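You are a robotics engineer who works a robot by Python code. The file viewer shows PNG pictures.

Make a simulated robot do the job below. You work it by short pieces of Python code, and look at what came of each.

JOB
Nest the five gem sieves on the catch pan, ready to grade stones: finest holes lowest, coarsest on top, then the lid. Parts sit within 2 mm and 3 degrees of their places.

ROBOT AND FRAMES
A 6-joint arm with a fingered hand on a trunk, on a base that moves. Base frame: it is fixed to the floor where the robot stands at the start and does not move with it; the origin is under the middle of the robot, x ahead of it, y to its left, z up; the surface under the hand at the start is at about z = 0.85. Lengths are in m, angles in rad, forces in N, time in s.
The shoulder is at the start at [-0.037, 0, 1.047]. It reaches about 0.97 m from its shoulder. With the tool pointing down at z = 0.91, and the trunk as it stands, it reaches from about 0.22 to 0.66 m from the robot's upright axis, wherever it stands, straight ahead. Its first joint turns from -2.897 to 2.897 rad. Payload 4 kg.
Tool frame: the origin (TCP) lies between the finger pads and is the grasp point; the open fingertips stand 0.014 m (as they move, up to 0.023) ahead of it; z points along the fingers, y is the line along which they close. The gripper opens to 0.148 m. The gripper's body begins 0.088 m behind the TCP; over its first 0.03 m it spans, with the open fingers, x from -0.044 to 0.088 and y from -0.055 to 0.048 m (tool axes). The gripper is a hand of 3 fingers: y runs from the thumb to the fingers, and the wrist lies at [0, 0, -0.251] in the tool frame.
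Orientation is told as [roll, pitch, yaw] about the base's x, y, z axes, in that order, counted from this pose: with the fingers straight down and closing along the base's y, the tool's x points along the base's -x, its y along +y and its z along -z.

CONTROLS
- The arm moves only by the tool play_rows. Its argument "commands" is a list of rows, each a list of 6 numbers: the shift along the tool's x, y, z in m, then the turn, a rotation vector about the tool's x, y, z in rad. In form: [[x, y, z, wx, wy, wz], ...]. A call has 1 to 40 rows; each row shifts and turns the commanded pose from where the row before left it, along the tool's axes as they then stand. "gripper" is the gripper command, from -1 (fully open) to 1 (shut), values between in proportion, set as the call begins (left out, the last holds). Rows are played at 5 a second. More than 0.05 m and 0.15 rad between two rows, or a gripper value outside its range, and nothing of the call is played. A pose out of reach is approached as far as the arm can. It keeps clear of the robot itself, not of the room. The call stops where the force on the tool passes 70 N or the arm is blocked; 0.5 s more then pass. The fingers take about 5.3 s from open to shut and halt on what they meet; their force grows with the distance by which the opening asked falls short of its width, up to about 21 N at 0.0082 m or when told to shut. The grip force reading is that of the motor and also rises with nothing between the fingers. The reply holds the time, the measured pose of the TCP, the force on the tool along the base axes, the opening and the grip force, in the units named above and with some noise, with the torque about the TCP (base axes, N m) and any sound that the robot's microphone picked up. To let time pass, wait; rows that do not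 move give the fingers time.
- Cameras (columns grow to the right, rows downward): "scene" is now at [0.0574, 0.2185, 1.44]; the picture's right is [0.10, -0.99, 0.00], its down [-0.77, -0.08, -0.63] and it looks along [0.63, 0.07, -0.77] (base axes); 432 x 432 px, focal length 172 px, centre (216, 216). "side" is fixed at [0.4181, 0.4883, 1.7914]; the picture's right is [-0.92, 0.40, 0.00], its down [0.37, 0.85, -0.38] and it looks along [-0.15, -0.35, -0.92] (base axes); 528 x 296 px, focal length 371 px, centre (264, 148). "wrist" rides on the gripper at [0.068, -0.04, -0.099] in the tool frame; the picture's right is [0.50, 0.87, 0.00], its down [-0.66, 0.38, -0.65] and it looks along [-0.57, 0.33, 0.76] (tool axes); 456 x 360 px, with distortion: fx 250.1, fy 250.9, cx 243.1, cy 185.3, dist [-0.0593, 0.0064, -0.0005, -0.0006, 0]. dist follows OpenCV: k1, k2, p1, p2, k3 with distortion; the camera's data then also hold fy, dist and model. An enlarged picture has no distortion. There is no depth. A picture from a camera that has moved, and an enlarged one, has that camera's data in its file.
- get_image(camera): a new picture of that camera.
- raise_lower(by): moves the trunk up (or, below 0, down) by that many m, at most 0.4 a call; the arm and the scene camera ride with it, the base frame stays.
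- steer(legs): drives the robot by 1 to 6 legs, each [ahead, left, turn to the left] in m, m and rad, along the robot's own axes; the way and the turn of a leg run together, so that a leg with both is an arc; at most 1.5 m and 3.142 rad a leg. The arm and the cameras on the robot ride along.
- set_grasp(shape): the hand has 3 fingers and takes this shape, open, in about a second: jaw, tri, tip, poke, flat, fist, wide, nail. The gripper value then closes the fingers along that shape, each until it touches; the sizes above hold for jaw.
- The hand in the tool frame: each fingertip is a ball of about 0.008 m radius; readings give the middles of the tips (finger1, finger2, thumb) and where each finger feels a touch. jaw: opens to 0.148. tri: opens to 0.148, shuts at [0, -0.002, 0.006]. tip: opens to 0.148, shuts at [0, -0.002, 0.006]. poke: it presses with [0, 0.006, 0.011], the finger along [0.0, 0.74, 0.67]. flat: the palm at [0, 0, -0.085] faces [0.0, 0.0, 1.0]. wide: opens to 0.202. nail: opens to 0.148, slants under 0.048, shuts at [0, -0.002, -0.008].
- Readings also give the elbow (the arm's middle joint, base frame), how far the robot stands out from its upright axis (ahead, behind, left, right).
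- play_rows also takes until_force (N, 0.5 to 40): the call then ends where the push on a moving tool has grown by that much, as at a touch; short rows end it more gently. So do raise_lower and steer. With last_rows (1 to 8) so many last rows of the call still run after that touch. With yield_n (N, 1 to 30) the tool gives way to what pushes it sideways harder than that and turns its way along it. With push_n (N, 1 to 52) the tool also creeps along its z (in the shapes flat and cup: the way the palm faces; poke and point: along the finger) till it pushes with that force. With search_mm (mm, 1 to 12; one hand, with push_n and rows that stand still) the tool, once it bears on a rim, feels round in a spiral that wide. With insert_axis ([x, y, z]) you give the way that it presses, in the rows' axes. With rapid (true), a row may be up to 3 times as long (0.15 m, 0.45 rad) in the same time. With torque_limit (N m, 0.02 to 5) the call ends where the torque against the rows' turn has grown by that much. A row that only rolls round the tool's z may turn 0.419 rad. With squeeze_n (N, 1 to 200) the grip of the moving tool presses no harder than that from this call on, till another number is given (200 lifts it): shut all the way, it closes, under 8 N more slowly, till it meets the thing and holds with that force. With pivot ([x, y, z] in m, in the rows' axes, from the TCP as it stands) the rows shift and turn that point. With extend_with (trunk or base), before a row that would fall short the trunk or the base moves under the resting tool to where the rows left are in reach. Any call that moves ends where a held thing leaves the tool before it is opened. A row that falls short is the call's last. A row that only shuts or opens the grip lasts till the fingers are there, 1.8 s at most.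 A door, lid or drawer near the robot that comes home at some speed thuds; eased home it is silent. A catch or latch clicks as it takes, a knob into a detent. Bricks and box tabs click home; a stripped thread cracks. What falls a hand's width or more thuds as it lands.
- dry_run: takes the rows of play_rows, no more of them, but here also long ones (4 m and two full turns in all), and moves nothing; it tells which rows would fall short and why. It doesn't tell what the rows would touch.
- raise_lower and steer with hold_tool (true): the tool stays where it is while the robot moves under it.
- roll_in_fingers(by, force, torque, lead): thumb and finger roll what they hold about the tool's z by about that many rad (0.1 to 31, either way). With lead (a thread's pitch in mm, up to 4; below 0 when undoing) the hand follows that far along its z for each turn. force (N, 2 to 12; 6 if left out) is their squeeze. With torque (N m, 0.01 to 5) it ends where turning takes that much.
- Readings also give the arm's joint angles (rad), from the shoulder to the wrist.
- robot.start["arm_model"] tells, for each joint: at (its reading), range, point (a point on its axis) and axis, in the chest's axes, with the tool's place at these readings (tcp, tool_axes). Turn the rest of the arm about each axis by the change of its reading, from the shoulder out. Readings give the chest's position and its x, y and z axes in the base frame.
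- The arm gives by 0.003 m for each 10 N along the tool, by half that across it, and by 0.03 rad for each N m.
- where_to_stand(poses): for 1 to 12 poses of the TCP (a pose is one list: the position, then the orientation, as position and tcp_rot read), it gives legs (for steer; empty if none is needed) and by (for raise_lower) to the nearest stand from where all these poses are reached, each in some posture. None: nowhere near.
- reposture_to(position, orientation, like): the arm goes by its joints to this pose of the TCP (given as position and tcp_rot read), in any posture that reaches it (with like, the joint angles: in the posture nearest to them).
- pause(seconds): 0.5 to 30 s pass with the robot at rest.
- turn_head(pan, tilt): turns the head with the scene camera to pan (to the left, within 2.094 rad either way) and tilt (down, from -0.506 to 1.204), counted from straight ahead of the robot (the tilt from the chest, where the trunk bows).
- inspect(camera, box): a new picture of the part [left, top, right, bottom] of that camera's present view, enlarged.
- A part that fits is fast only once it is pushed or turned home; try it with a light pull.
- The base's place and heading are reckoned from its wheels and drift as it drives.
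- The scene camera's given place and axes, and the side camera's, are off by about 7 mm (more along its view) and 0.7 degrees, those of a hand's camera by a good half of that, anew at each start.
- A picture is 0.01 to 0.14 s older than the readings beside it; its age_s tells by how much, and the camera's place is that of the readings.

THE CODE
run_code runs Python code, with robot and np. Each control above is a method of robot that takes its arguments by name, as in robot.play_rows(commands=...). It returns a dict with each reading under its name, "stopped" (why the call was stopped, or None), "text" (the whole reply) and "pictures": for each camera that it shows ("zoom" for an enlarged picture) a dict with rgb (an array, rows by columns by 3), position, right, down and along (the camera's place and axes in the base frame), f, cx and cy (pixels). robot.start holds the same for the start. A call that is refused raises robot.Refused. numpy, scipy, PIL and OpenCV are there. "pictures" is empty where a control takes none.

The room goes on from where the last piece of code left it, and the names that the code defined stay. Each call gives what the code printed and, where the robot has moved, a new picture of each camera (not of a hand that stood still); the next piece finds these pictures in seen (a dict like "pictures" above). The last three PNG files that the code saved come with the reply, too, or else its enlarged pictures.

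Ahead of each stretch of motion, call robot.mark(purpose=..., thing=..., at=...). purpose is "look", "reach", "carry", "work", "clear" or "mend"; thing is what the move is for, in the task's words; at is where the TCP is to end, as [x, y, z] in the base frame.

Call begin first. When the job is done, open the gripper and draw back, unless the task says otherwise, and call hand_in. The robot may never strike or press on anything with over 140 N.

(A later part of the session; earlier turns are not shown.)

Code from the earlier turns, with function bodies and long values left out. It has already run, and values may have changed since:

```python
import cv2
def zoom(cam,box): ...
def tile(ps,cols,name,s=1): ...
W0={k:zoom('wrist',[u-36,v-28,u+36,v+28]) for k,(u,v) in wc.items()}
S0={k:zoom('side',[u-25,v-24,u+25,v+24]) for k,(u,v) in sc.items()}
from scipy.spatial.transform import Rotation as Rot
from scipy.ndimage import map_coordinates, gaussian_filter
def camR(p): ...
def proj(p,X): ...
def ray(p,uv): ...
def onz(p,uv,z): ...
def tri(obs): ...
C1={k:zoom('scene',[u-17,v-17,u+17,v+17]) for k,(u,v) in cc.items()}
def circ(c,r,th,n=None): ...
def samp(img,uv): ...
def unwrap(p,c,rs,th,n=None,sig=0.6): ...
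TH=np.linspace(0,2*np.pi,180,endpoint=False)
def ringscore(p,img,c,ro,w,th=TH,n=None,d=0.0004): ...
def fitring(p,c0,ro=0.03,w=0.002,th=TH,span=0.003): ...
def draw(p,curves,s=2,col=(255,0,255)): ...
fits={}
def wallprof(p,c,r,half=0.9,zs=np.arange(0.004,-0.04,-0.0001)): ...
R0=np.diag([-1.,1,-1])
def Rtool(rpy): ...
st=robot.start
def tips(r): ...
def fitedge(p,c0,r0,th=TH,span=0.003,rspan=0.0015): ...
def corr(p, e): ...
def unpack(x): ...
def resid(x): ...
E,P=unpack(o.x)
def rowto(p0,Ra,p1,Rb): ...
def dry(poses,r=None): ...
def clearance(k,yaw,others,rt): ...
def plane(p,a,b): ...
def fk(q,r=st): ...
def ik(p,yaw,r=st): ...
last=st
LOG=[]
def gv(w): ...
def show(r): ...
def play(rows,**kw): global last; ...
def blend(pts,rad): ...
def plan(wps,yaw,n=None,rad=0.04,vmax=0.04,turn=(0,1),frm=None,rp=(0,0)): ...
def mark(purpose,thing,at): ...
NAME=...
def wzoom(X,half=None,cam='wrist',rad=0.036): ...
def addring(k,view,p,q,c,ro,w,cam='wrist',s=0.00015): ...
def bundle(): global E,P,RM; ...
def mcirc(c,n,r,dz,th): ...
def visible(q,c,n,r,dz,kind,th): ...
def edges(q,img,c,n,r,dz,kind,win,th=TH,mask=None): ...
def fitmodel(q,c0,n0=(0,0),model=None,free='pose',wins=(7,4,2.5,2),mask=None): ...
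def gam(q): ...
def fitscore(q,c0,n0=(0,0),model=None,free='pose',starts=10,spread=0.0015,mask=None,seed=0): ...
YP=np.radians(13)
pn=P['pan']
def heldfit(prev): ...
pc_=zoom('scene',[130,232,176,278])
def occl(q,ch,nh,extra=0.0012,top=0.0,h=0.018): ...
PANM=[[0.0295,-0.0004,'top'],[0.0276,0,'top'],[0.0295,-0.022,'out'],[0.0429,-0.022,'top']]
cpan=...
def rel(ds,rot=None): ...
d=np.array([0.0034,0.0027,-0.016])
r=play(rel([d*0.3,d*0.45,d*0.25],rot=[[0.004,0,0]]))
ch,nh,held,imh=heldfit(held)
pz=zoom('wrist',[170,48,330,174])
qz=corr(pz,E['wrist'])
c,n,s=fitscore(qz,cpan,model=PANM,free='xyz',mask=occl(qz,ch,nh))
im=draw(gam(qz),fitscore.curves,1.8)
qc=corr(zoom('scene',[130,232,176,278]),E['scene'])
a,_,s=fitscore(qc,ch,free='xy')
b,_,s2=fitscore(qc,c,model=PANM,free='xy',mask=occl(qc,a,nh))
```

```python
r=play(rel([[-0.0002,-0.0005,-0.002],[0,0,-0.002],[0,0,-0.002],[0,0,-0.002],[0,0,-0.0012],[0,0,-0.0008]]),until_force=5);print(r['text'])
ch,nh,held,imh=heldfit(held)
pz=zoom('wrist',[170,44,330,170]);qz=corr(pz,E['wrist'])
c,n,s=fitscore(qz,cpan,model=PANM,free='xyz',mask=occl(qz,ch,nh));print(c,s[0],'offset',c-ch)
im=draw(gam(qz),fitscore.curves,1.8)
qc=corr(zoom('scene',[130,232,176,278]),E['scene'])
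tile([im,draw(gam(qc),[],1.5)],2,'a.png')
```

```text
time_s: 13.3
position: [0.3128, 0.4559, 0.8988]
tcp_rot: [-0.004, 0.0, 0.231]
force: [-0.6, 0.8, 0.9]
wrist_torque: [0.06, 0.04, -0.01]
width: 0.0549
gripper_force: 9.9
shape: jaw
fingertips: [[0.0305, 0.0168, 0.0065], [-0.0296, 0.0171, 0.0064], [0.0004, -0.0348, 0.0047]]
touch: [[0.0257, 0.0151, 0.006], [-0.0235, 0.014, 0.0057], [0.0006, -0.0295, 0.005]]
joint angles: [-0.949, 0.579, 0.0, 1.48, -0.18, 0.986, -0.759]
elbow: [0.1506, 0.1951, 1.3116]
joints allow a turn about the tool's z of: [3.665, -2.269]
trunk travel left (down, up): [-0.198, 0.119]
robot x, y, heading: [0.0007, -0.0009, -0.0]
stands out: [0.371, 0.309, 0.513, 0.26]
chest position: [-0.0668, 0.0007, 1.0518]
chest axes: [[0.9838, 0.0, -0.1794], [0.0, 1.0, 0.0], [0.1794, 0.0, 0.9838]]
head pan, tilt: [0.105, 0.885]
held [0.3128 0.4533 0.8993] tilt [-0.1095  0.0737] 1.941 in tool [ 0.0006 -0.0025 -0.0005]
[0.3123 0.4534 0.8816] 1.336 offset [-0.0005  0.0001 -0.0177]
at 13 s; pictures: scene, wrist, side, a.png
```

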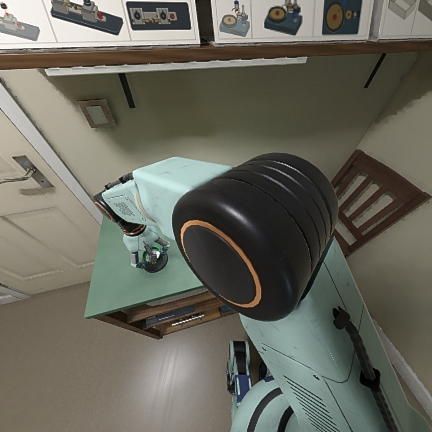

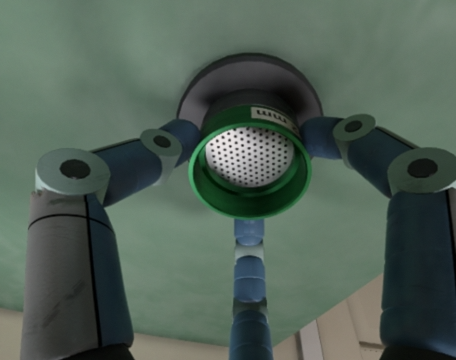

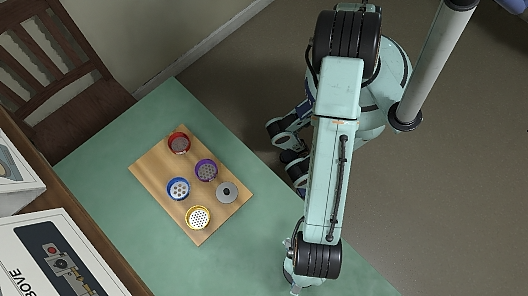

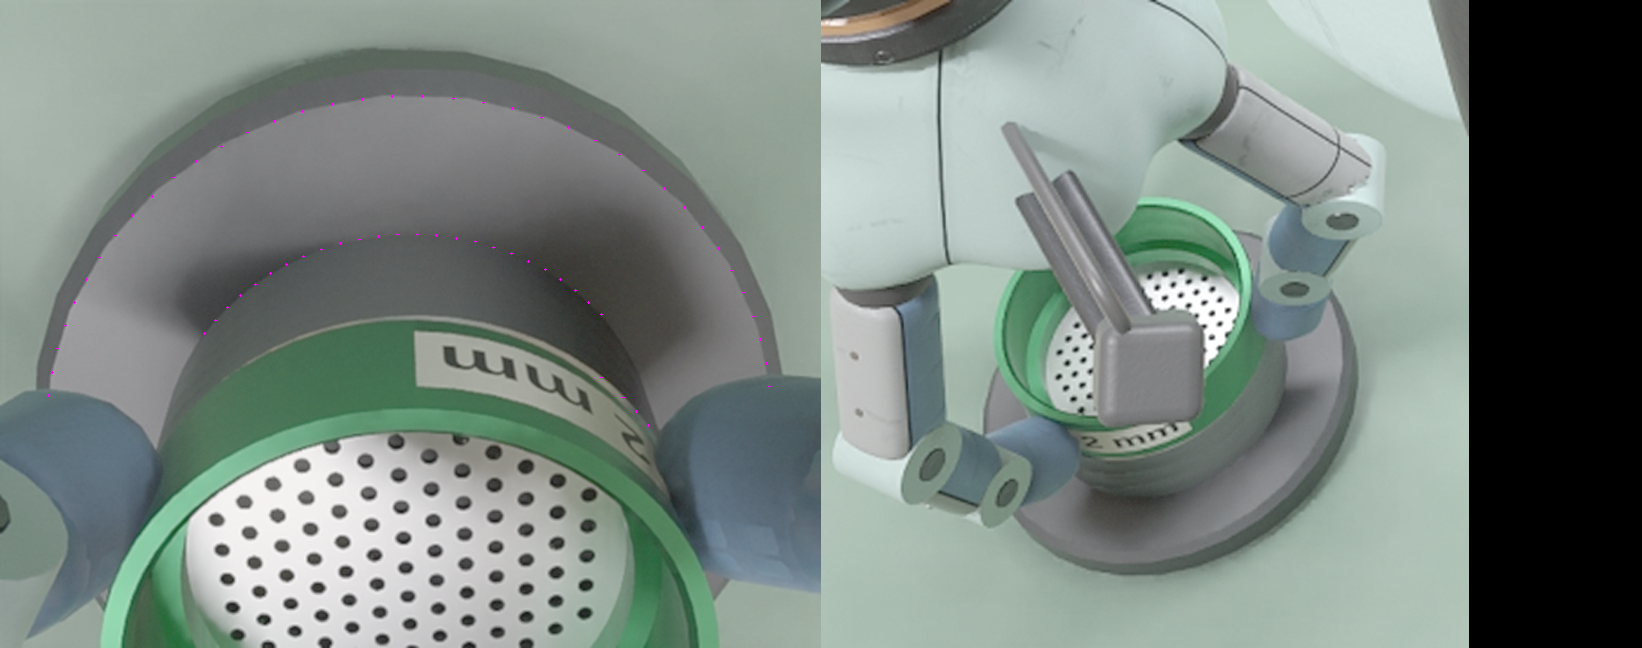

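```python
# follow the commanded pose, so that reading noise does not enter long moves
cmdp=np.array([0.3445,-0.033,1.136]);cmdR=Rtool([0,0,0])
def integ(rows):
    global cmdp,cmdR
    for a in rows: cmdp=cmdp+cmdR@np.array(a[:3]);cmdR=cmdR@Rot.from_rotvec(a[3:]).as_matrix()
for fr,t in ((st,[0.5482,0.077,0.935]),(LOG[0],[*P['green'][:2],0.878]),(LOG[2],[pn[0]-0.001,pn[1],0.925])):
    integ([rowto(np.array(fr['position']),Rtool(fr['tcp_rot']),t,Rtool([0,0,YP]))]);print(cmdp,Rot.from_matrix(cmdR@R0).as_euler('xyz'))
integ(rel([d],rot=[[0.004,0,0]]));print(cmdp);integ(rel([[-0.0002,-0.0005,-0.010]]));print(cmdp,Rot.from_matrix(cmdR@R0).as_euler('xyz'))
print([l['position'] for l in LOG])
STACK=cmdp[:2].copy()
def play(rows,**kw):
    global last,cmdp,cmdR
    last=robot.play_rows(commands=[[float(a) for a in r] for r in rows],**kw);LOG.append({k:v for k,v in last.items() if k!='pictures'})
    if last['stopped']: cmdp=np.array(last['position']);cmdR=Rtool(last['tcp_rot'])
    else: integ(rows)
    return last
def cmd(): return {'position':cmdp.copy(),'tcp_rot':Rot.from_matrix(cmdR@R0).as_euler('xyz')}
def release_and_reach(prev,k,yaw,w=0.082,zg=0.878):
    p0=cmdp.copy();g=P[k]
    mark('clear',NAME[prev],p0+[0,0,0.04])
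    show(play([[0]*6],gripper=gv(0.082)))
    assert last['width']>0.075
    mark('reach',NAME[k],[g[0],g[1],zg])
    rows=plan([p0+[0,0,0.05],[g[0],g[1],0.95],[g[0],g[1],zg]],yaw,rad=[(0.025,0.07),(0.08,0.04)],frm=cmd(),turn=(0.15,0.8))
    show(play(rows,gripper=gv(w)));print('cmd',cmdp,len(rows))
assert np.linalg.norm(cmdp-last['position'])<0.005
release_and_reach('green','red',YP)
def look(k):
    p=wzoom(P[k]-[0,0,0.002],rad=0.039);q=corr(p,E['wrist']);c,n,s=fitscore(q,P[k])
    print(k,c,np.degrees(n),s[0],'in cam',camR(q)@(c-q['position']));return draw(gam(q),fitscore.curves,1.6)
tile([look('red')],1,'a.png')
```

```text
[0.5477 0.0776 0.9355] [ 0.0019 -0.0005  0.2279]
[0.5505 0.0771 0.879 ] [-0.0011 -0.0005  0.2288]
[0.3094 0.4524 0.9236] [-0.0041  0.0016  0.2297]
[0.3128 0.4551 0.9075]
[0.3126 0.4546 0.8975] [-0.0002  0.0006  0.2297]
[[0.5473, 0.0772, 0.9345], [0.55, 0.0774, 0.8791], [0.55, 0.0775, 0.879], [0.3087, 0.451, 0.9232], [0.3131, 0.4549, 0.9074], [0.3128, 0.4559, 0.8988]]
{'time_s': 14.5, 'position': [0.3116, 0.4541, 0.8978], 'tcp_rot': [-0.004, 0.0, 0.231], 'force': [-0.3, 0.6, 1.0], 'wrist_torque': [-0.01, 0.03, -0.03], 'width': 0.0821, 'gripper_force': 0.0, 'stopped': None}
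{'time_s': 19.2, 'position': [0.476, 0.0333, 0.8785], 'tcp_rot': [0.0, -0.002, 0.229], 'force': [0.7, -0.6, -0.9], 'wrist_torque': [0.01, 0.01, 0.03], 'width': 0.0824, 'gripper_force': 0.1, 'stopped': None}
cmd [0.4756 0.0323 0.878 ] 21
red [0.4759 0.0329 0.8795] [-0.0395  0.0418] 1.742 in cam [ 0.0034 -0.0023  0.121 ]
at 19 s; pictures: scene, wrist, side, a.png
```

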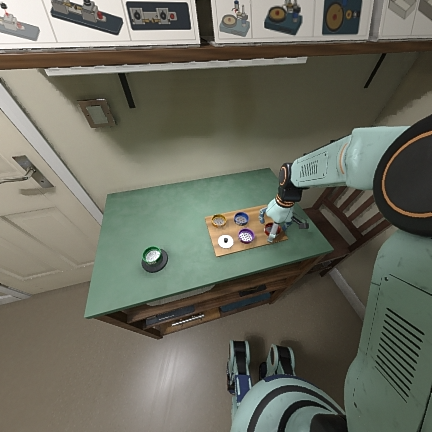

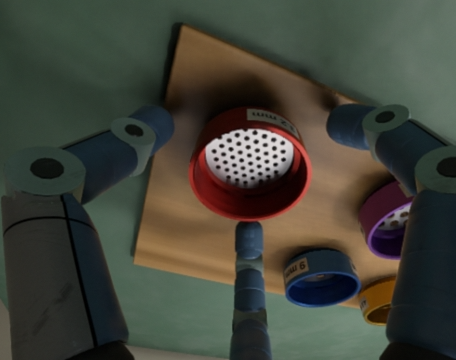

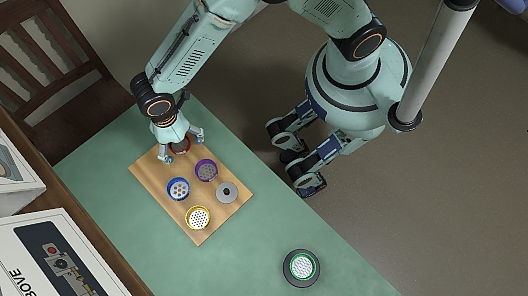

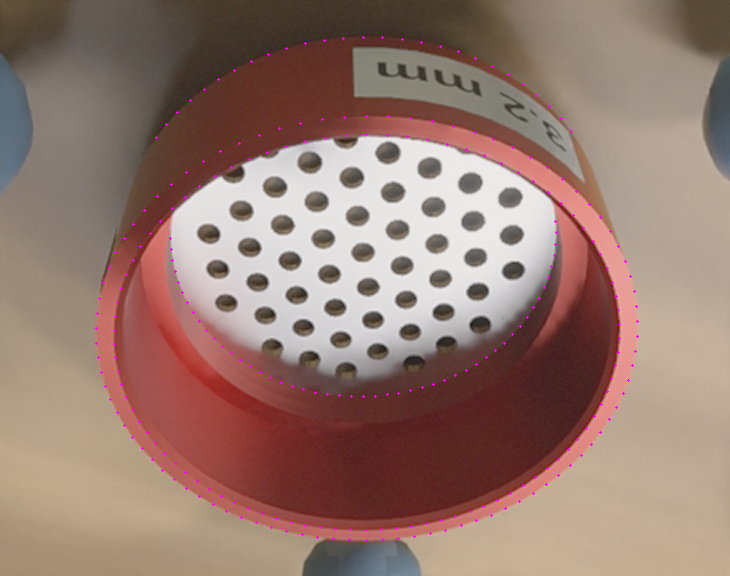

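```python
PAN=np.array([0.3113,0.4535,0.8818])
def checkstack(n,name='s.png'):
    ims=[];top=PAN+[0,0,0.018*n]
    for cam in ('side','scene'):
        q=corr(wzoom(PAN+[0,0,0.009*n-0.01],cam=cam,rad=0.055+0.005*n),E[cam])
        c,nn,s=fitscore(q,top,free='xy');print(cam,'top',c,s[0]);ims.append(draw(gam(q),[],2 if cam=='side' else 1.6))
    tile([ims[0][:,200:860],ims[1]],2,name)
def grip_and_carry(k,n):
    g=P[k];mark('reach',NAME[k],cmdp)
    r=play([[0]*6],gripper=1,squeeze_n=10);show(r);print(r.get('touch'))
    assert 0.05<r['width']<0.06 and r['gripper_force']>6
    seat=0.8985+0.018*n;p0=cmdp.copy()
    mark('carry',NAME[k],[*STACK,seat])
    rows=plan([[p0[0],p0[1],0.955],[*STACK,seat+0.055],[*STACK,seat+0.013]],YP,rad=[(0.04,0.08),(0.09,0.03)],frm=cmd(),turn=(0.15,0.8))
    show(play(rows));print('cmd',cmdp,len(rows))
def stackmodel(n):
    m=[[0.0295,0,'top'],[0.0276,0,'top']]+[[0.0295,-0.018*(i+1),'out'] for i in range(n)]
    return m+[[0.0295,-0.018*n-0.022,'out'],[0.0429,-0.018*n-0.022,'out']]
def align(n):
    ch,nh,h,imh=heldfit(np.array([0,-0.0005,-0.001]))
    top=PAN+[0,0,0.018*n]
    qz=corr(zoom('wrist',[165,15,335,150]),E['wrist'])
    c,_,s=fitscore(qz,top,model=stackmodel(n),free='xyz',mask=occl(qz,ch,nh,extra=0.0007));print('wrist',c,s[0],'offset',c-ch)
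    im=draw(gam(qz),fitscore.curves,1.8)
    qc=corr(wzoom(top,cam='scene',rad=0.06),E['scene'])
    a,_,s=fitscore(qc,top+[0,0,(ch-c)[2]],n0=nh,free='xy');cv=fitscore.curves
    b,_,s2=fitscore(qc,top,model=stackmodel(n),free='xy',mask=occl(qc,a,nh));print('scene',b,'offset',b-a,s[0],s2[0])
    tile([im,draw(gam(qc),cv+fitscore.curves,1.5)],2,'a.png');tile([imh],1,'b.png')
    return c-ch,b-a
checkstack(1)
grip_and_carry('red',1)
ow,os_=align(1)
```

```text
side top [0.3112 0.453  0.8998] 2.526
scene top [0.3118 0.4533 0.8998] 2.028
{'time_s': 20.8, 'position': [0.476, 0.0334, 0.8785], 'tcp_rot': [0.0, -0.002, 0.229], 'force': [0.3, -0.4, -0.3], 'wrist_torque': [0.02, 0.01, 0.03], 'width': 0.0542, 'gripper_force': 9.8, 'stopped': None}
[[0.0265, 0.0152, 0.006], [-0.0247, 0.0153, 0.0061], [0.0, -0.0281, 0.0062]]
{'time_s': 25.3, 'position': [0.3141, 0.455, 0.9303], 'tcp_rot': [0.0, -0.002, 0.229], 'force': [-0.9, 0.5, -0.4], 'wrist_torque': [0.01, -0.01, 0.03], 'width': 0.0541, 'gripper_force': 10.2, 'stopped': None}
cmd [0.3126 0.4546 0.9295] 21
held [0.3126 0.4556 0.9309] tilt [ 0.3231 -0.0461] 2.038 in tool [ 0.0013  0.0009 -0.0006]
wrist [0.3127 0.4539 0.9002] 1.5 offset [ 0.0001 -0.0017 -0.0306]
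scene [0.3117 0.4535 0.8998] offset [-0.0001 -0.002  -0.0306] 1.553 1.424
at 25 s; pictures: scene, wrist, side, s.png, a.png, b.png
```

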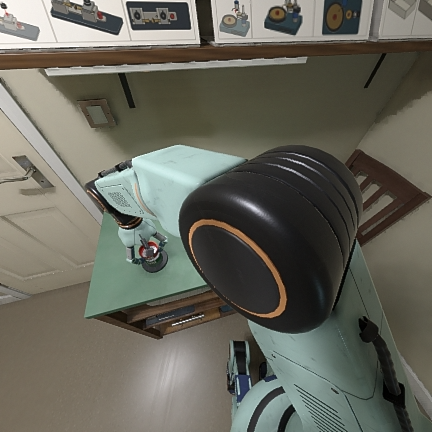

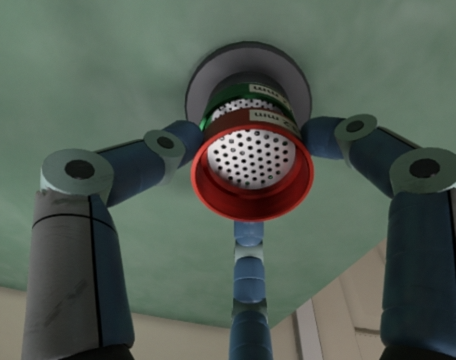

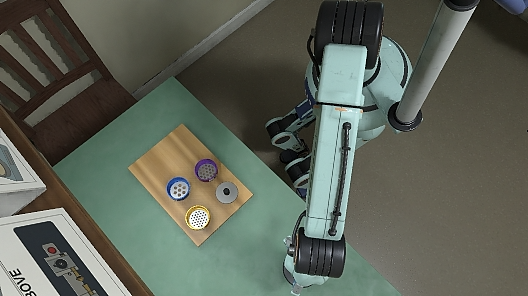

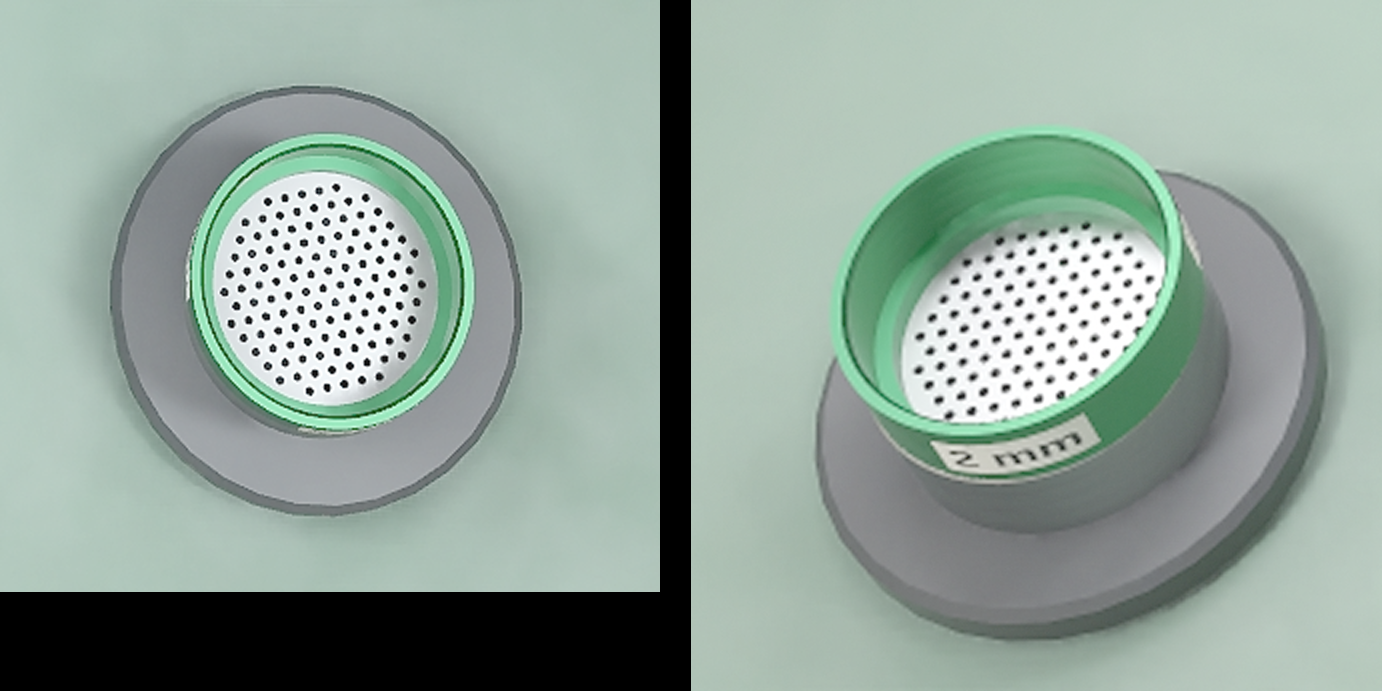

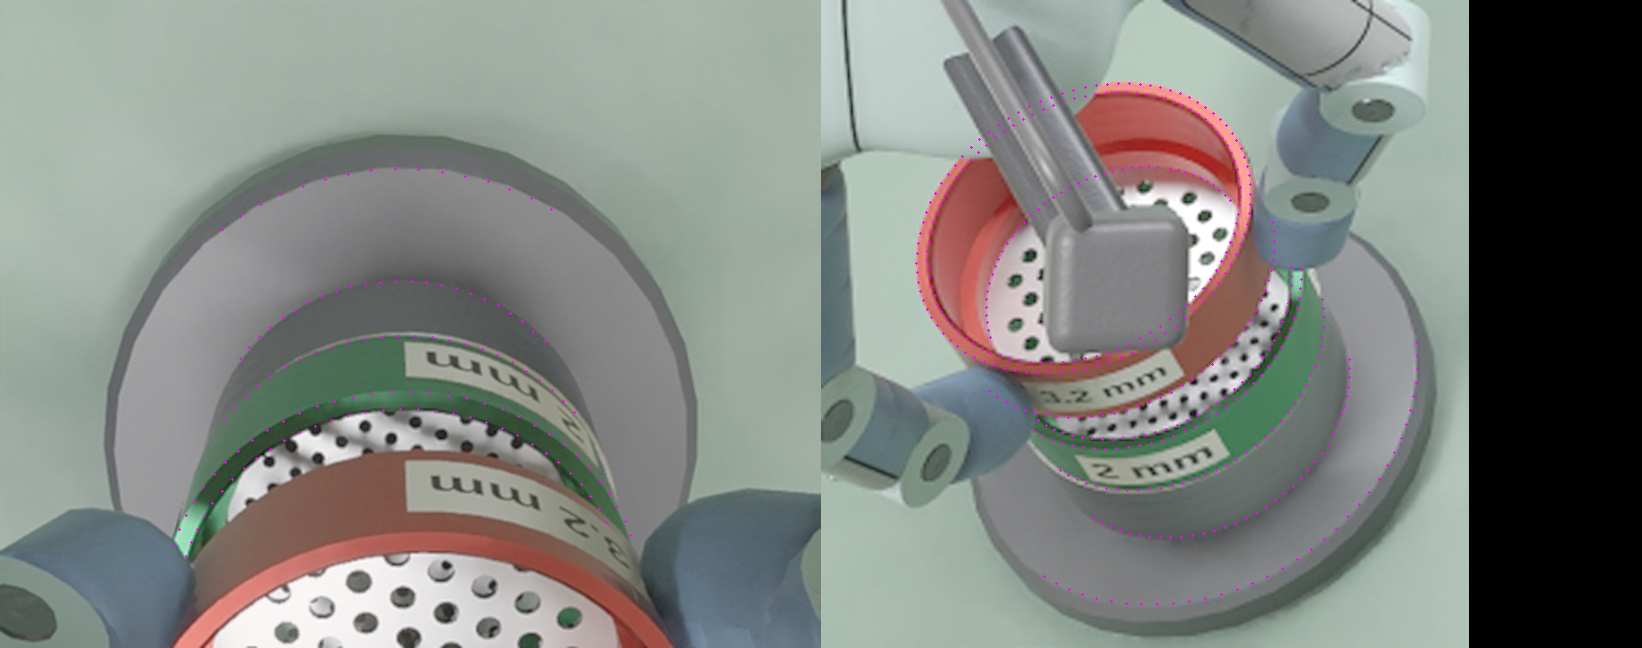

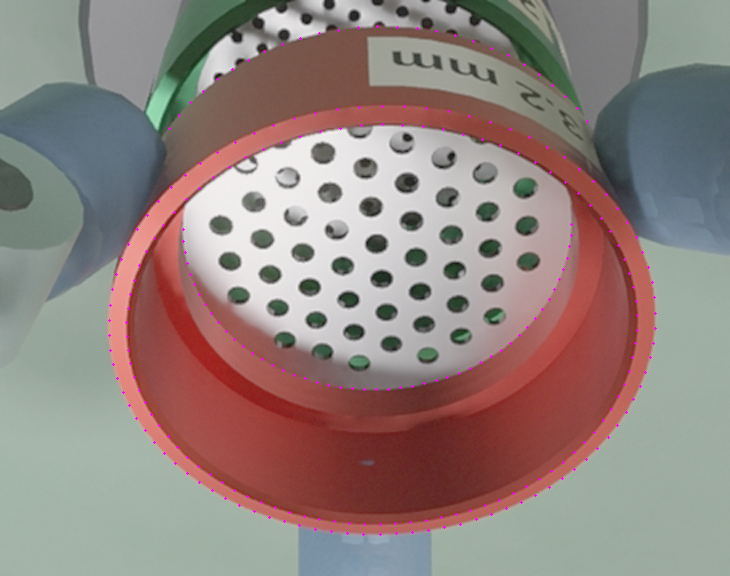

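```python
def insert(n,ow,os_):
    o=(ow+os_)/2;dz=-ow[2]-0.018
    assert np.linalg.norm((ow-os_)[:2])<0.001 and 0.009<dz<0.018
    a=dz-0.007
    ds=[[o[0]*0.7,o[1]*0.7,-a*0.45],[o[0]*0.3,o[1]*0.3,-a*0.55],[0,0,-0.0024],[0,0,-0.0022],[0,0,-0.0017],[0,0,-0.0012],[0,0,-0.0007]]
    show(play(rel(ds),until_force=5))
    ch,nh,h,imh=heldfit(np.array([0,-0.0005,-0.001]))
    qz=corr(zoom('wrist',[165,15,335,150]),E['wrist'])
    c,_,s=fitscore(qz,PAN+[0,0,0.018*n],model=stackmodel(n),free='xyz',mask=occl(qz,ch,nh,extra=0.0007));print('wrist',c,s[0],'offset',c-ch)
    im=draw(gam(qz),fitscore.curves,1.8)
    qc=corr(wzoom(PAN+[0,0,0.018*n],cam='scene',rad=0.06),E['scene'])
    tile([im,draw(gam(qc),[],1.5)],2,'a.png')
insert(1,ow,os_)
```

```text
{'time_s': 27.0, 'position': [0.3117, 0.4528, 0.915], 'tcp_rot': [0.0, -0.002, 0.229], 'force': [0.5, 0.1, -0.2], 'wrist_torque': [-0.02, 0.04, 0.0], 'width': 0.0541, 'gripper_force': 10.3, 'stopped': None}
held [0.3131 0.4535 0.9172] tilt [0.1866 0.0424] 2.005 in tool [-0.0015  0.0004 -0.0022]
wrist [0.3129 0.4535 0.9023] 1.235 offset [-0.0002 -0.     -0.0148]
at 27 s; pictures: scene, wrist, side, a.png
```

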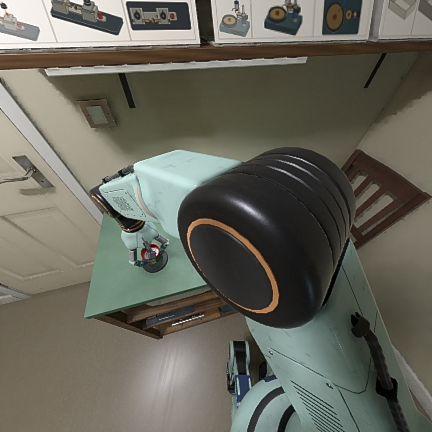

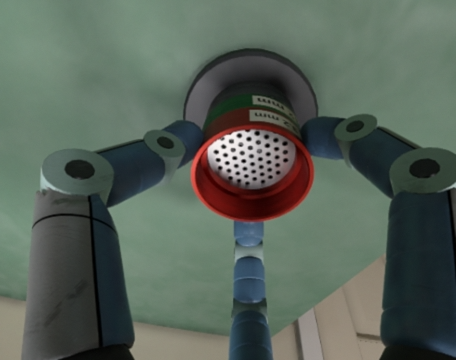

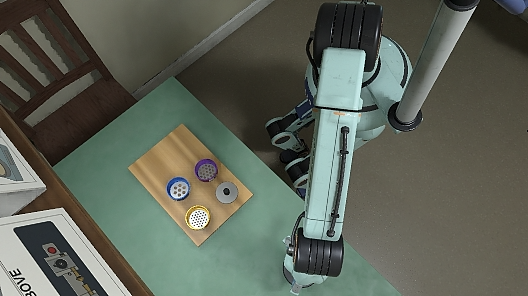

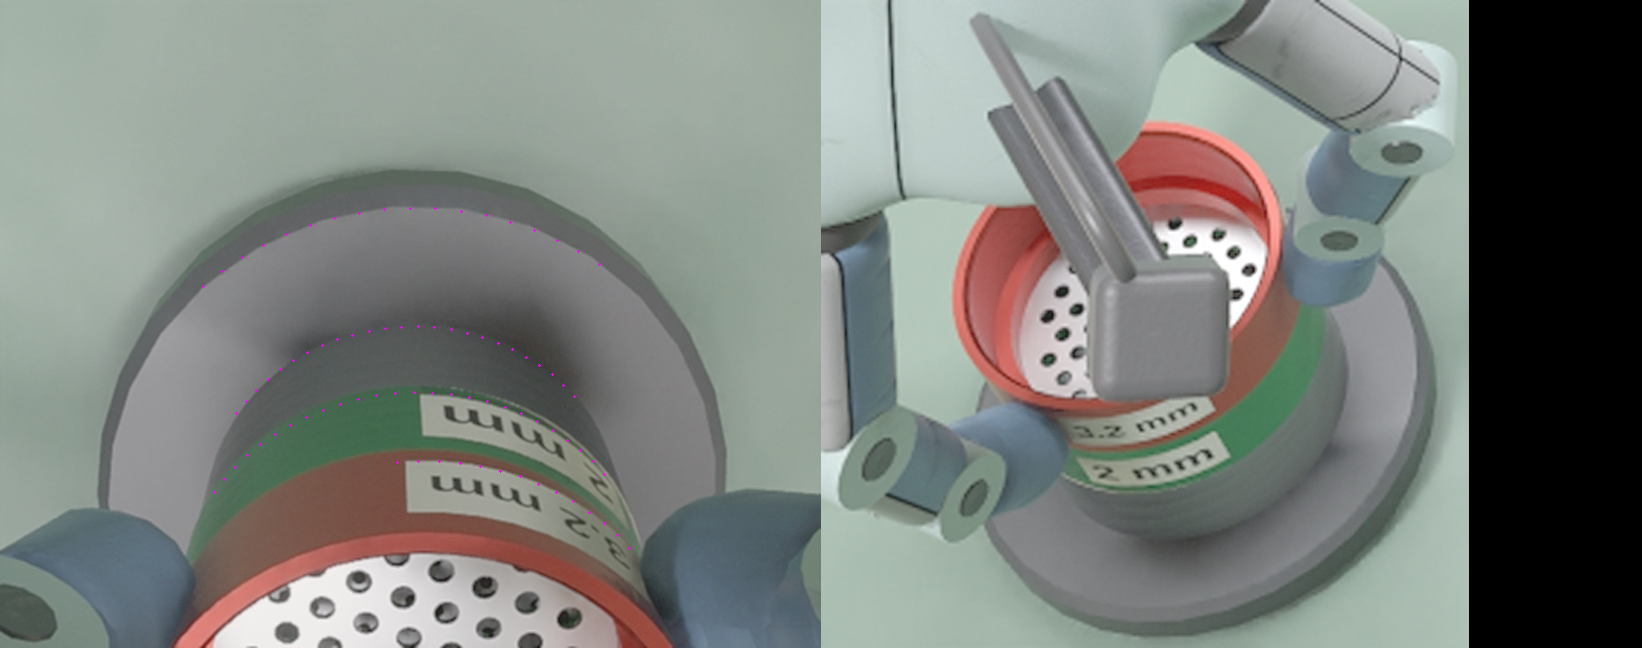

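```python
FOOT=[[0.0295,-0.022,'out'],[0.0429,-0.022,'top']]
def overpan(n):
    ch,nh,h,imh=heldfit(np.array([0,-0.0005,-0.001]))
    qz=corr(wzoom(PAN-[0,0,0.022],rad=0.052),E['wrist'])
    c,_,s=fitscore(qz,PAN,model=FOOT,free='xyz',mask=occl(qz,ch,nh,extra=0.0007,h=0.018*(n+1)+0.004));print('over pan',ch-c,s[0],'expected',0.018*(n+1))
    return draw(gam(qz),fitscore.curves,2)
im=overpan(1)
tile([im,draw(gam(zoom('wrist',[205,80,295,140])),[],2)],2,'a.png')
```

```text
held [0.313  0.4535 0.9171] tilt [0.2038 0.0286] 2.012 in tool [-0.0015  0.0004 -0.0021]
over pan [-0.     -0.0006  0.0354] 1.413 expected 0.036
at 27 s; pictures: a.png
```

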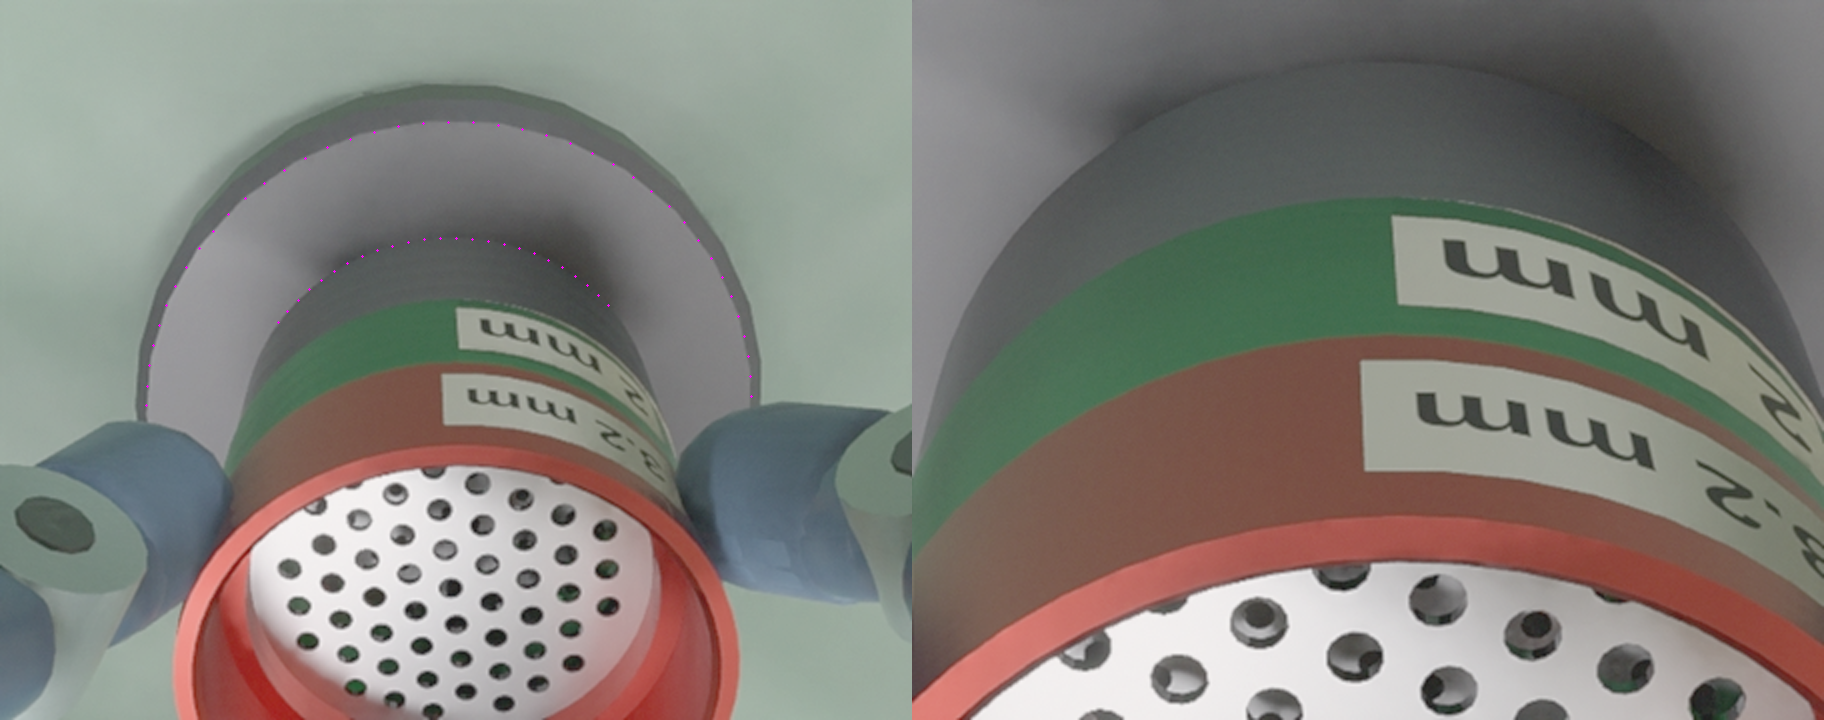

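```python
print(cmdp);STACK=np.array([0.3126,0.4534])
release_and_reach('red','yellow',np.radians(-25))
tile([look('yellow')],1,'a.png');checkstack(2)
```

```text
[0.3126 0.4528 0.9157]
{'time_s': 28.2, 'position': [0.3117, 0.4528, 0.9151], 'tcp_rot': [0.0, -0.002, 0.229], 'force': [-0.5, -0.3, 0.3], 'wrist_torque': [0.01, -0.03, 0.03], 'width': 0.0816, 'gripper_force': 0.0, 'stopped': None}
{'time_s': 31.4, 'position': [0.4963, 0.2429, 0.878], 'tcp_rot': [-0.002, -0.001, -0.439], 'force': [-0.2, -0.5, 0.1], 'wrist_torque': [0.0, -0.01, 0.01], 'width': 0.0817, 'gripper_force': 0.0, 'stopped': None}
cmd [0.4969 0.244  0.878 ] 14
yellow [0.4913 0.2449 0.8803] [1.1597 1.3762] 0.272 in cam [ 0.0057 -0.0071  0.1169]
side top [0.3108 0.4525 0.9178] 2.446
scene top [0.3112 0.4528 0.9178] 2.17
at 31 s; pictures: scene, wrist, side, a.png, s.png
```

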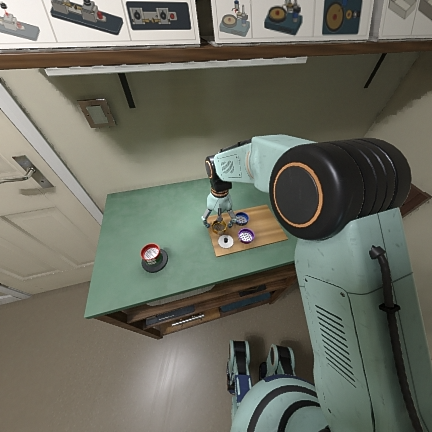

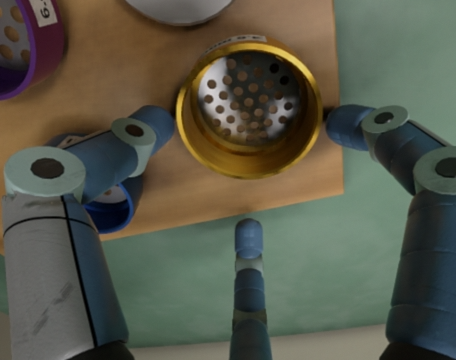

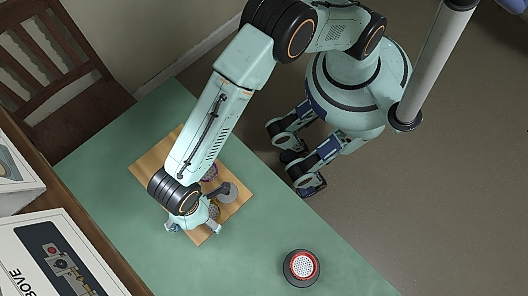

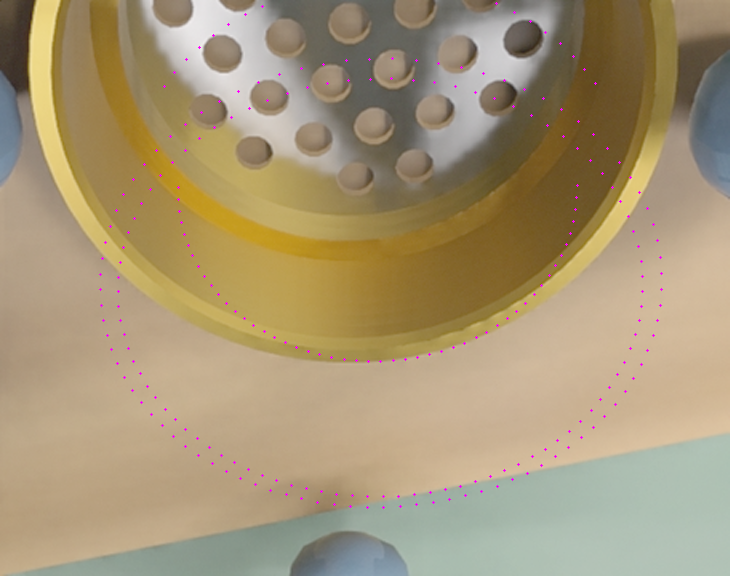

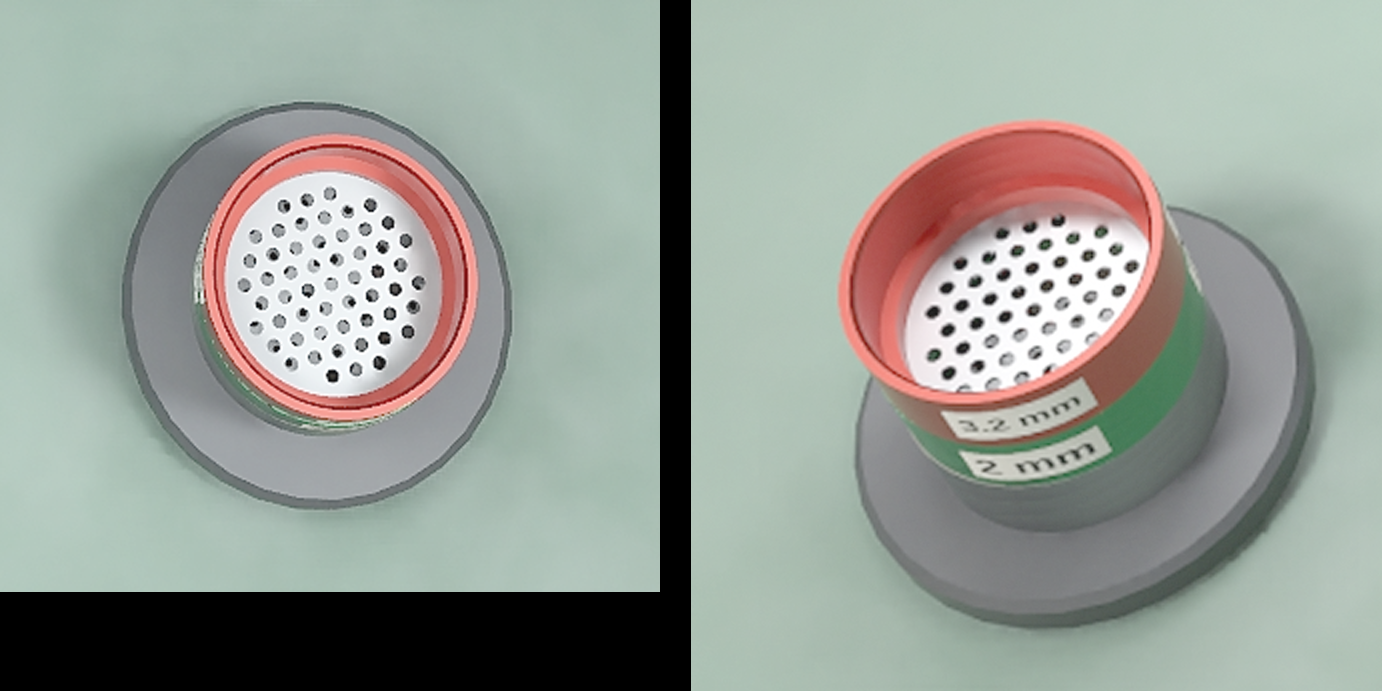

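```python
print(last['text']);print(plan.path)
p=zoom('wrist',[160,25,340,190]);q=corr(p,E['wrist'])
base=corr(seen['wrist'],E['wrist'])
c0=(onz(base,(249,42),0.88)[0]+onz(base,(249,178),0.88)[0])/2;print(c0)
c,n,s=fitscore(q,c0,spread=0.002,starts=20);print('yellow',c,np.degrees(n),s,'in cam',camR(q)@(c-q['position']));cy=c
im=draw(gam(q),fitscore.curves,1.6)
qs=corr(zoom('side',[150,160,260,255]),E['side']);qc=corr(zoom('scene',[195,195,270,262]),E['scene'])
cur=[circ(P[k],0.0295,TH[::4]) for k in ('yellow','blue','purple','lid')]+[np.array([P['b%d'%i] for i in range(4)])]
tile([im,draw(gam(qc),cur,2)],2,'a.png');tile([draw(gam(qs),cur,2.5)],1,'b.png')
for k in ('blue','purple'): print(k,fitscore(qc,P[k],free='xy')[0]-P[k])
```

```text
time_s: 31.4
position: [0.4963, 0.2429, 0.878]
tcp_rot: [-0.002, -0.001, -0.439]
force: [-0.2, -0.5, 0.1]
wrist_torque: [0.0, -0.01, 0.01]
width: 0.0817
gripper_force: 0.0
shape: jaw
fingertips: [[0.0423, 0.025, 0.0064], [-0.0419, 0.0239, 0.0062], [-0.0002, -0.0488, 0.0058]]
joint angles: [-0.445, 0.583, 0.0, 1.431, -0.098, 0.967, -0.639]
elbow: [0.2269, 0.1041, 1.2943]
joints allow a turn about the tool's z of: [3.665, -2.269]
trunk travel left (down, up): [-0.198, 0.119]
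robot x, y, heading: [0.0007, -0.0009, -0.0]
stands out: [0.576, 0.309, 0.333, 0.26]
chest position: [-0.0667, 0.0007, 1.0518]
chest axes: [[0.9837, 0.0, -0.1796], [0.0, 1.0, 0.0], [0.1796, 0.0, 0.9837]]
head pan, tilt: [0.105, 0.885]
[[0.3126 0.4528 0.921 ]
 [0.3126 0.4528 0.936 ]
 [0.3188 0.4457 0.9552]
 [0.3376 0.4244 0.9618]
 [0.3603 0.3987 0.9616]
 [0.385  0.3708 0.9595]
 [0.4107 0.3416 0.9573]
 [0.4365 0.3124 0.9551]
 [0.4612 0.2845 0.9518]
 [0.4827 0.26   0.9419]
 [0.4957 0.2453 0.9211]
 [0.4969 0.244  0.8983]
 [0.4969 0.244  0.8833]
 [0.4969 0.244  0.878 ]]
[0.4677 0.2396 0.88  ]
yellow [0.468  0.2398 0.8802] [-0.0279 -0.0815] [np.float64(1.642), np.float64(1.642), np.float64(1.642), np.float64(1.642)] in cam [ 0.0026 -0.0251  0.1016]
blue [-0.0001 -0.0002  0.    ]
purple [-0.0002 -0.      0.    ]
at 31 s; pictures: a.png, b.png
```

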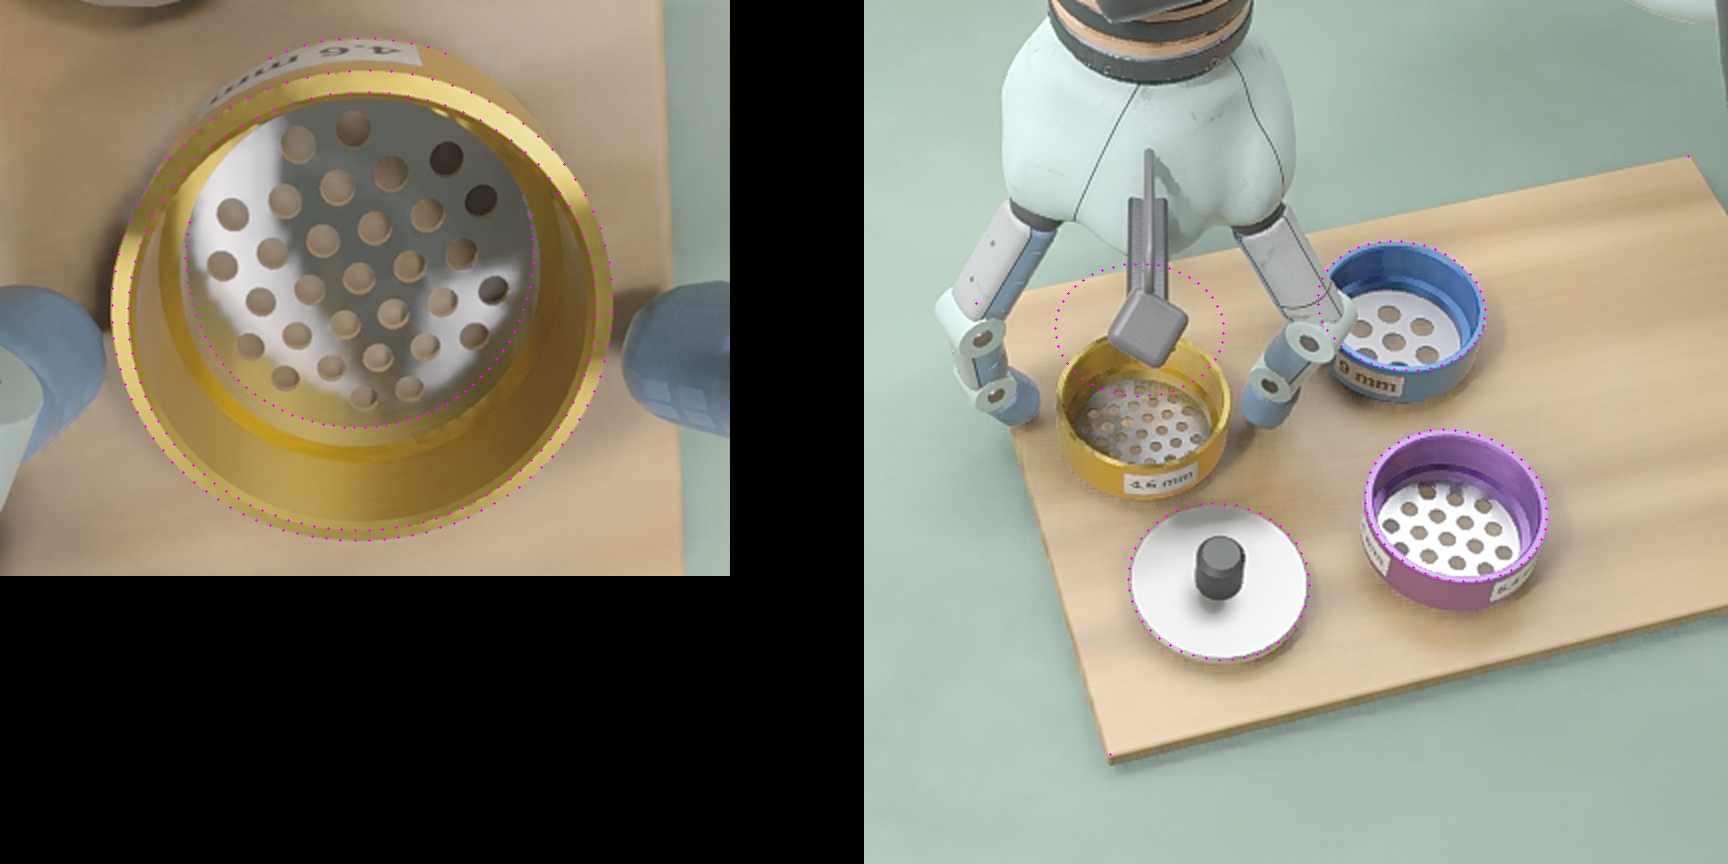

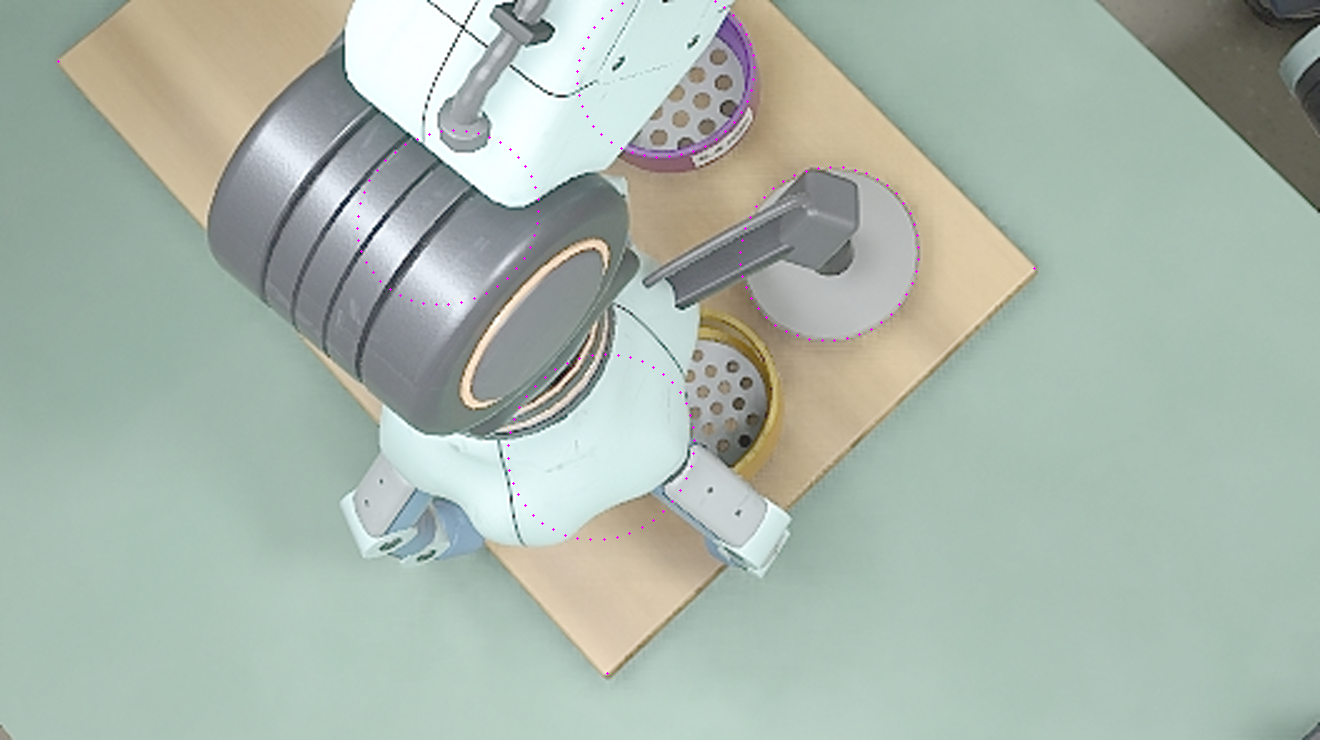

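```python
K,res=tri([(qc,((1270-864)/2,385/2)),(base,(131.5,129.3))]);print('thumb knuckle',K,res,np.linalg.norm(K[:2]-cmdp[:2]))
CAM0=np.array([0.0034,-0.0026,0.121])
dd=camR(q).T@(camR(q)@(cy-q['position'])-CAM0);dd[2]=0;print(dd)
gap=np.linalg.norm(K[:2]+dd[:2]-P['purple'][:2])-0.0295-0.012;print('gap to purple',gap)
assert gap>0.004
P['yellow']=np.r_[(cmdp+dd)[:2],0.88]
mark('mend',NAME['yellow'],cmdp+dd)
show(play(plan([cmdp+dd],np.radians(-25),n=6,frm=cmd())))
tile([look('yellow')],1,'a.png')
```

```text
thumb knuckle [0.4668 0.1977 0.8939] [np.float64(0.00019891943831255916), np.float64(0.00019891943831245814)] 0.05518044379887654
[-0.0295 -0.0033  0.    ]
gap to purple 0.01859417273473581
{'time_s': 32.9, 'position': [0.4675, 0.24, 0.8787], 'tcp_rot': [-0.002, -0.003, -0.439], 'force': [-0.6, -0.7, 0.4], 'wrist_torque': [0.02, 0.01, -0.02], 'width': 0.0817, 'gripper_force': 0.0, 'stopped': None}
yellow [0.4683 0.2395 0.8787] [0.0205 0.104 ] 1.809 in cam [ 0.0024 -0.0022  0.1212]
at 33 s; pictures: scene, wrist, side, a.png
```

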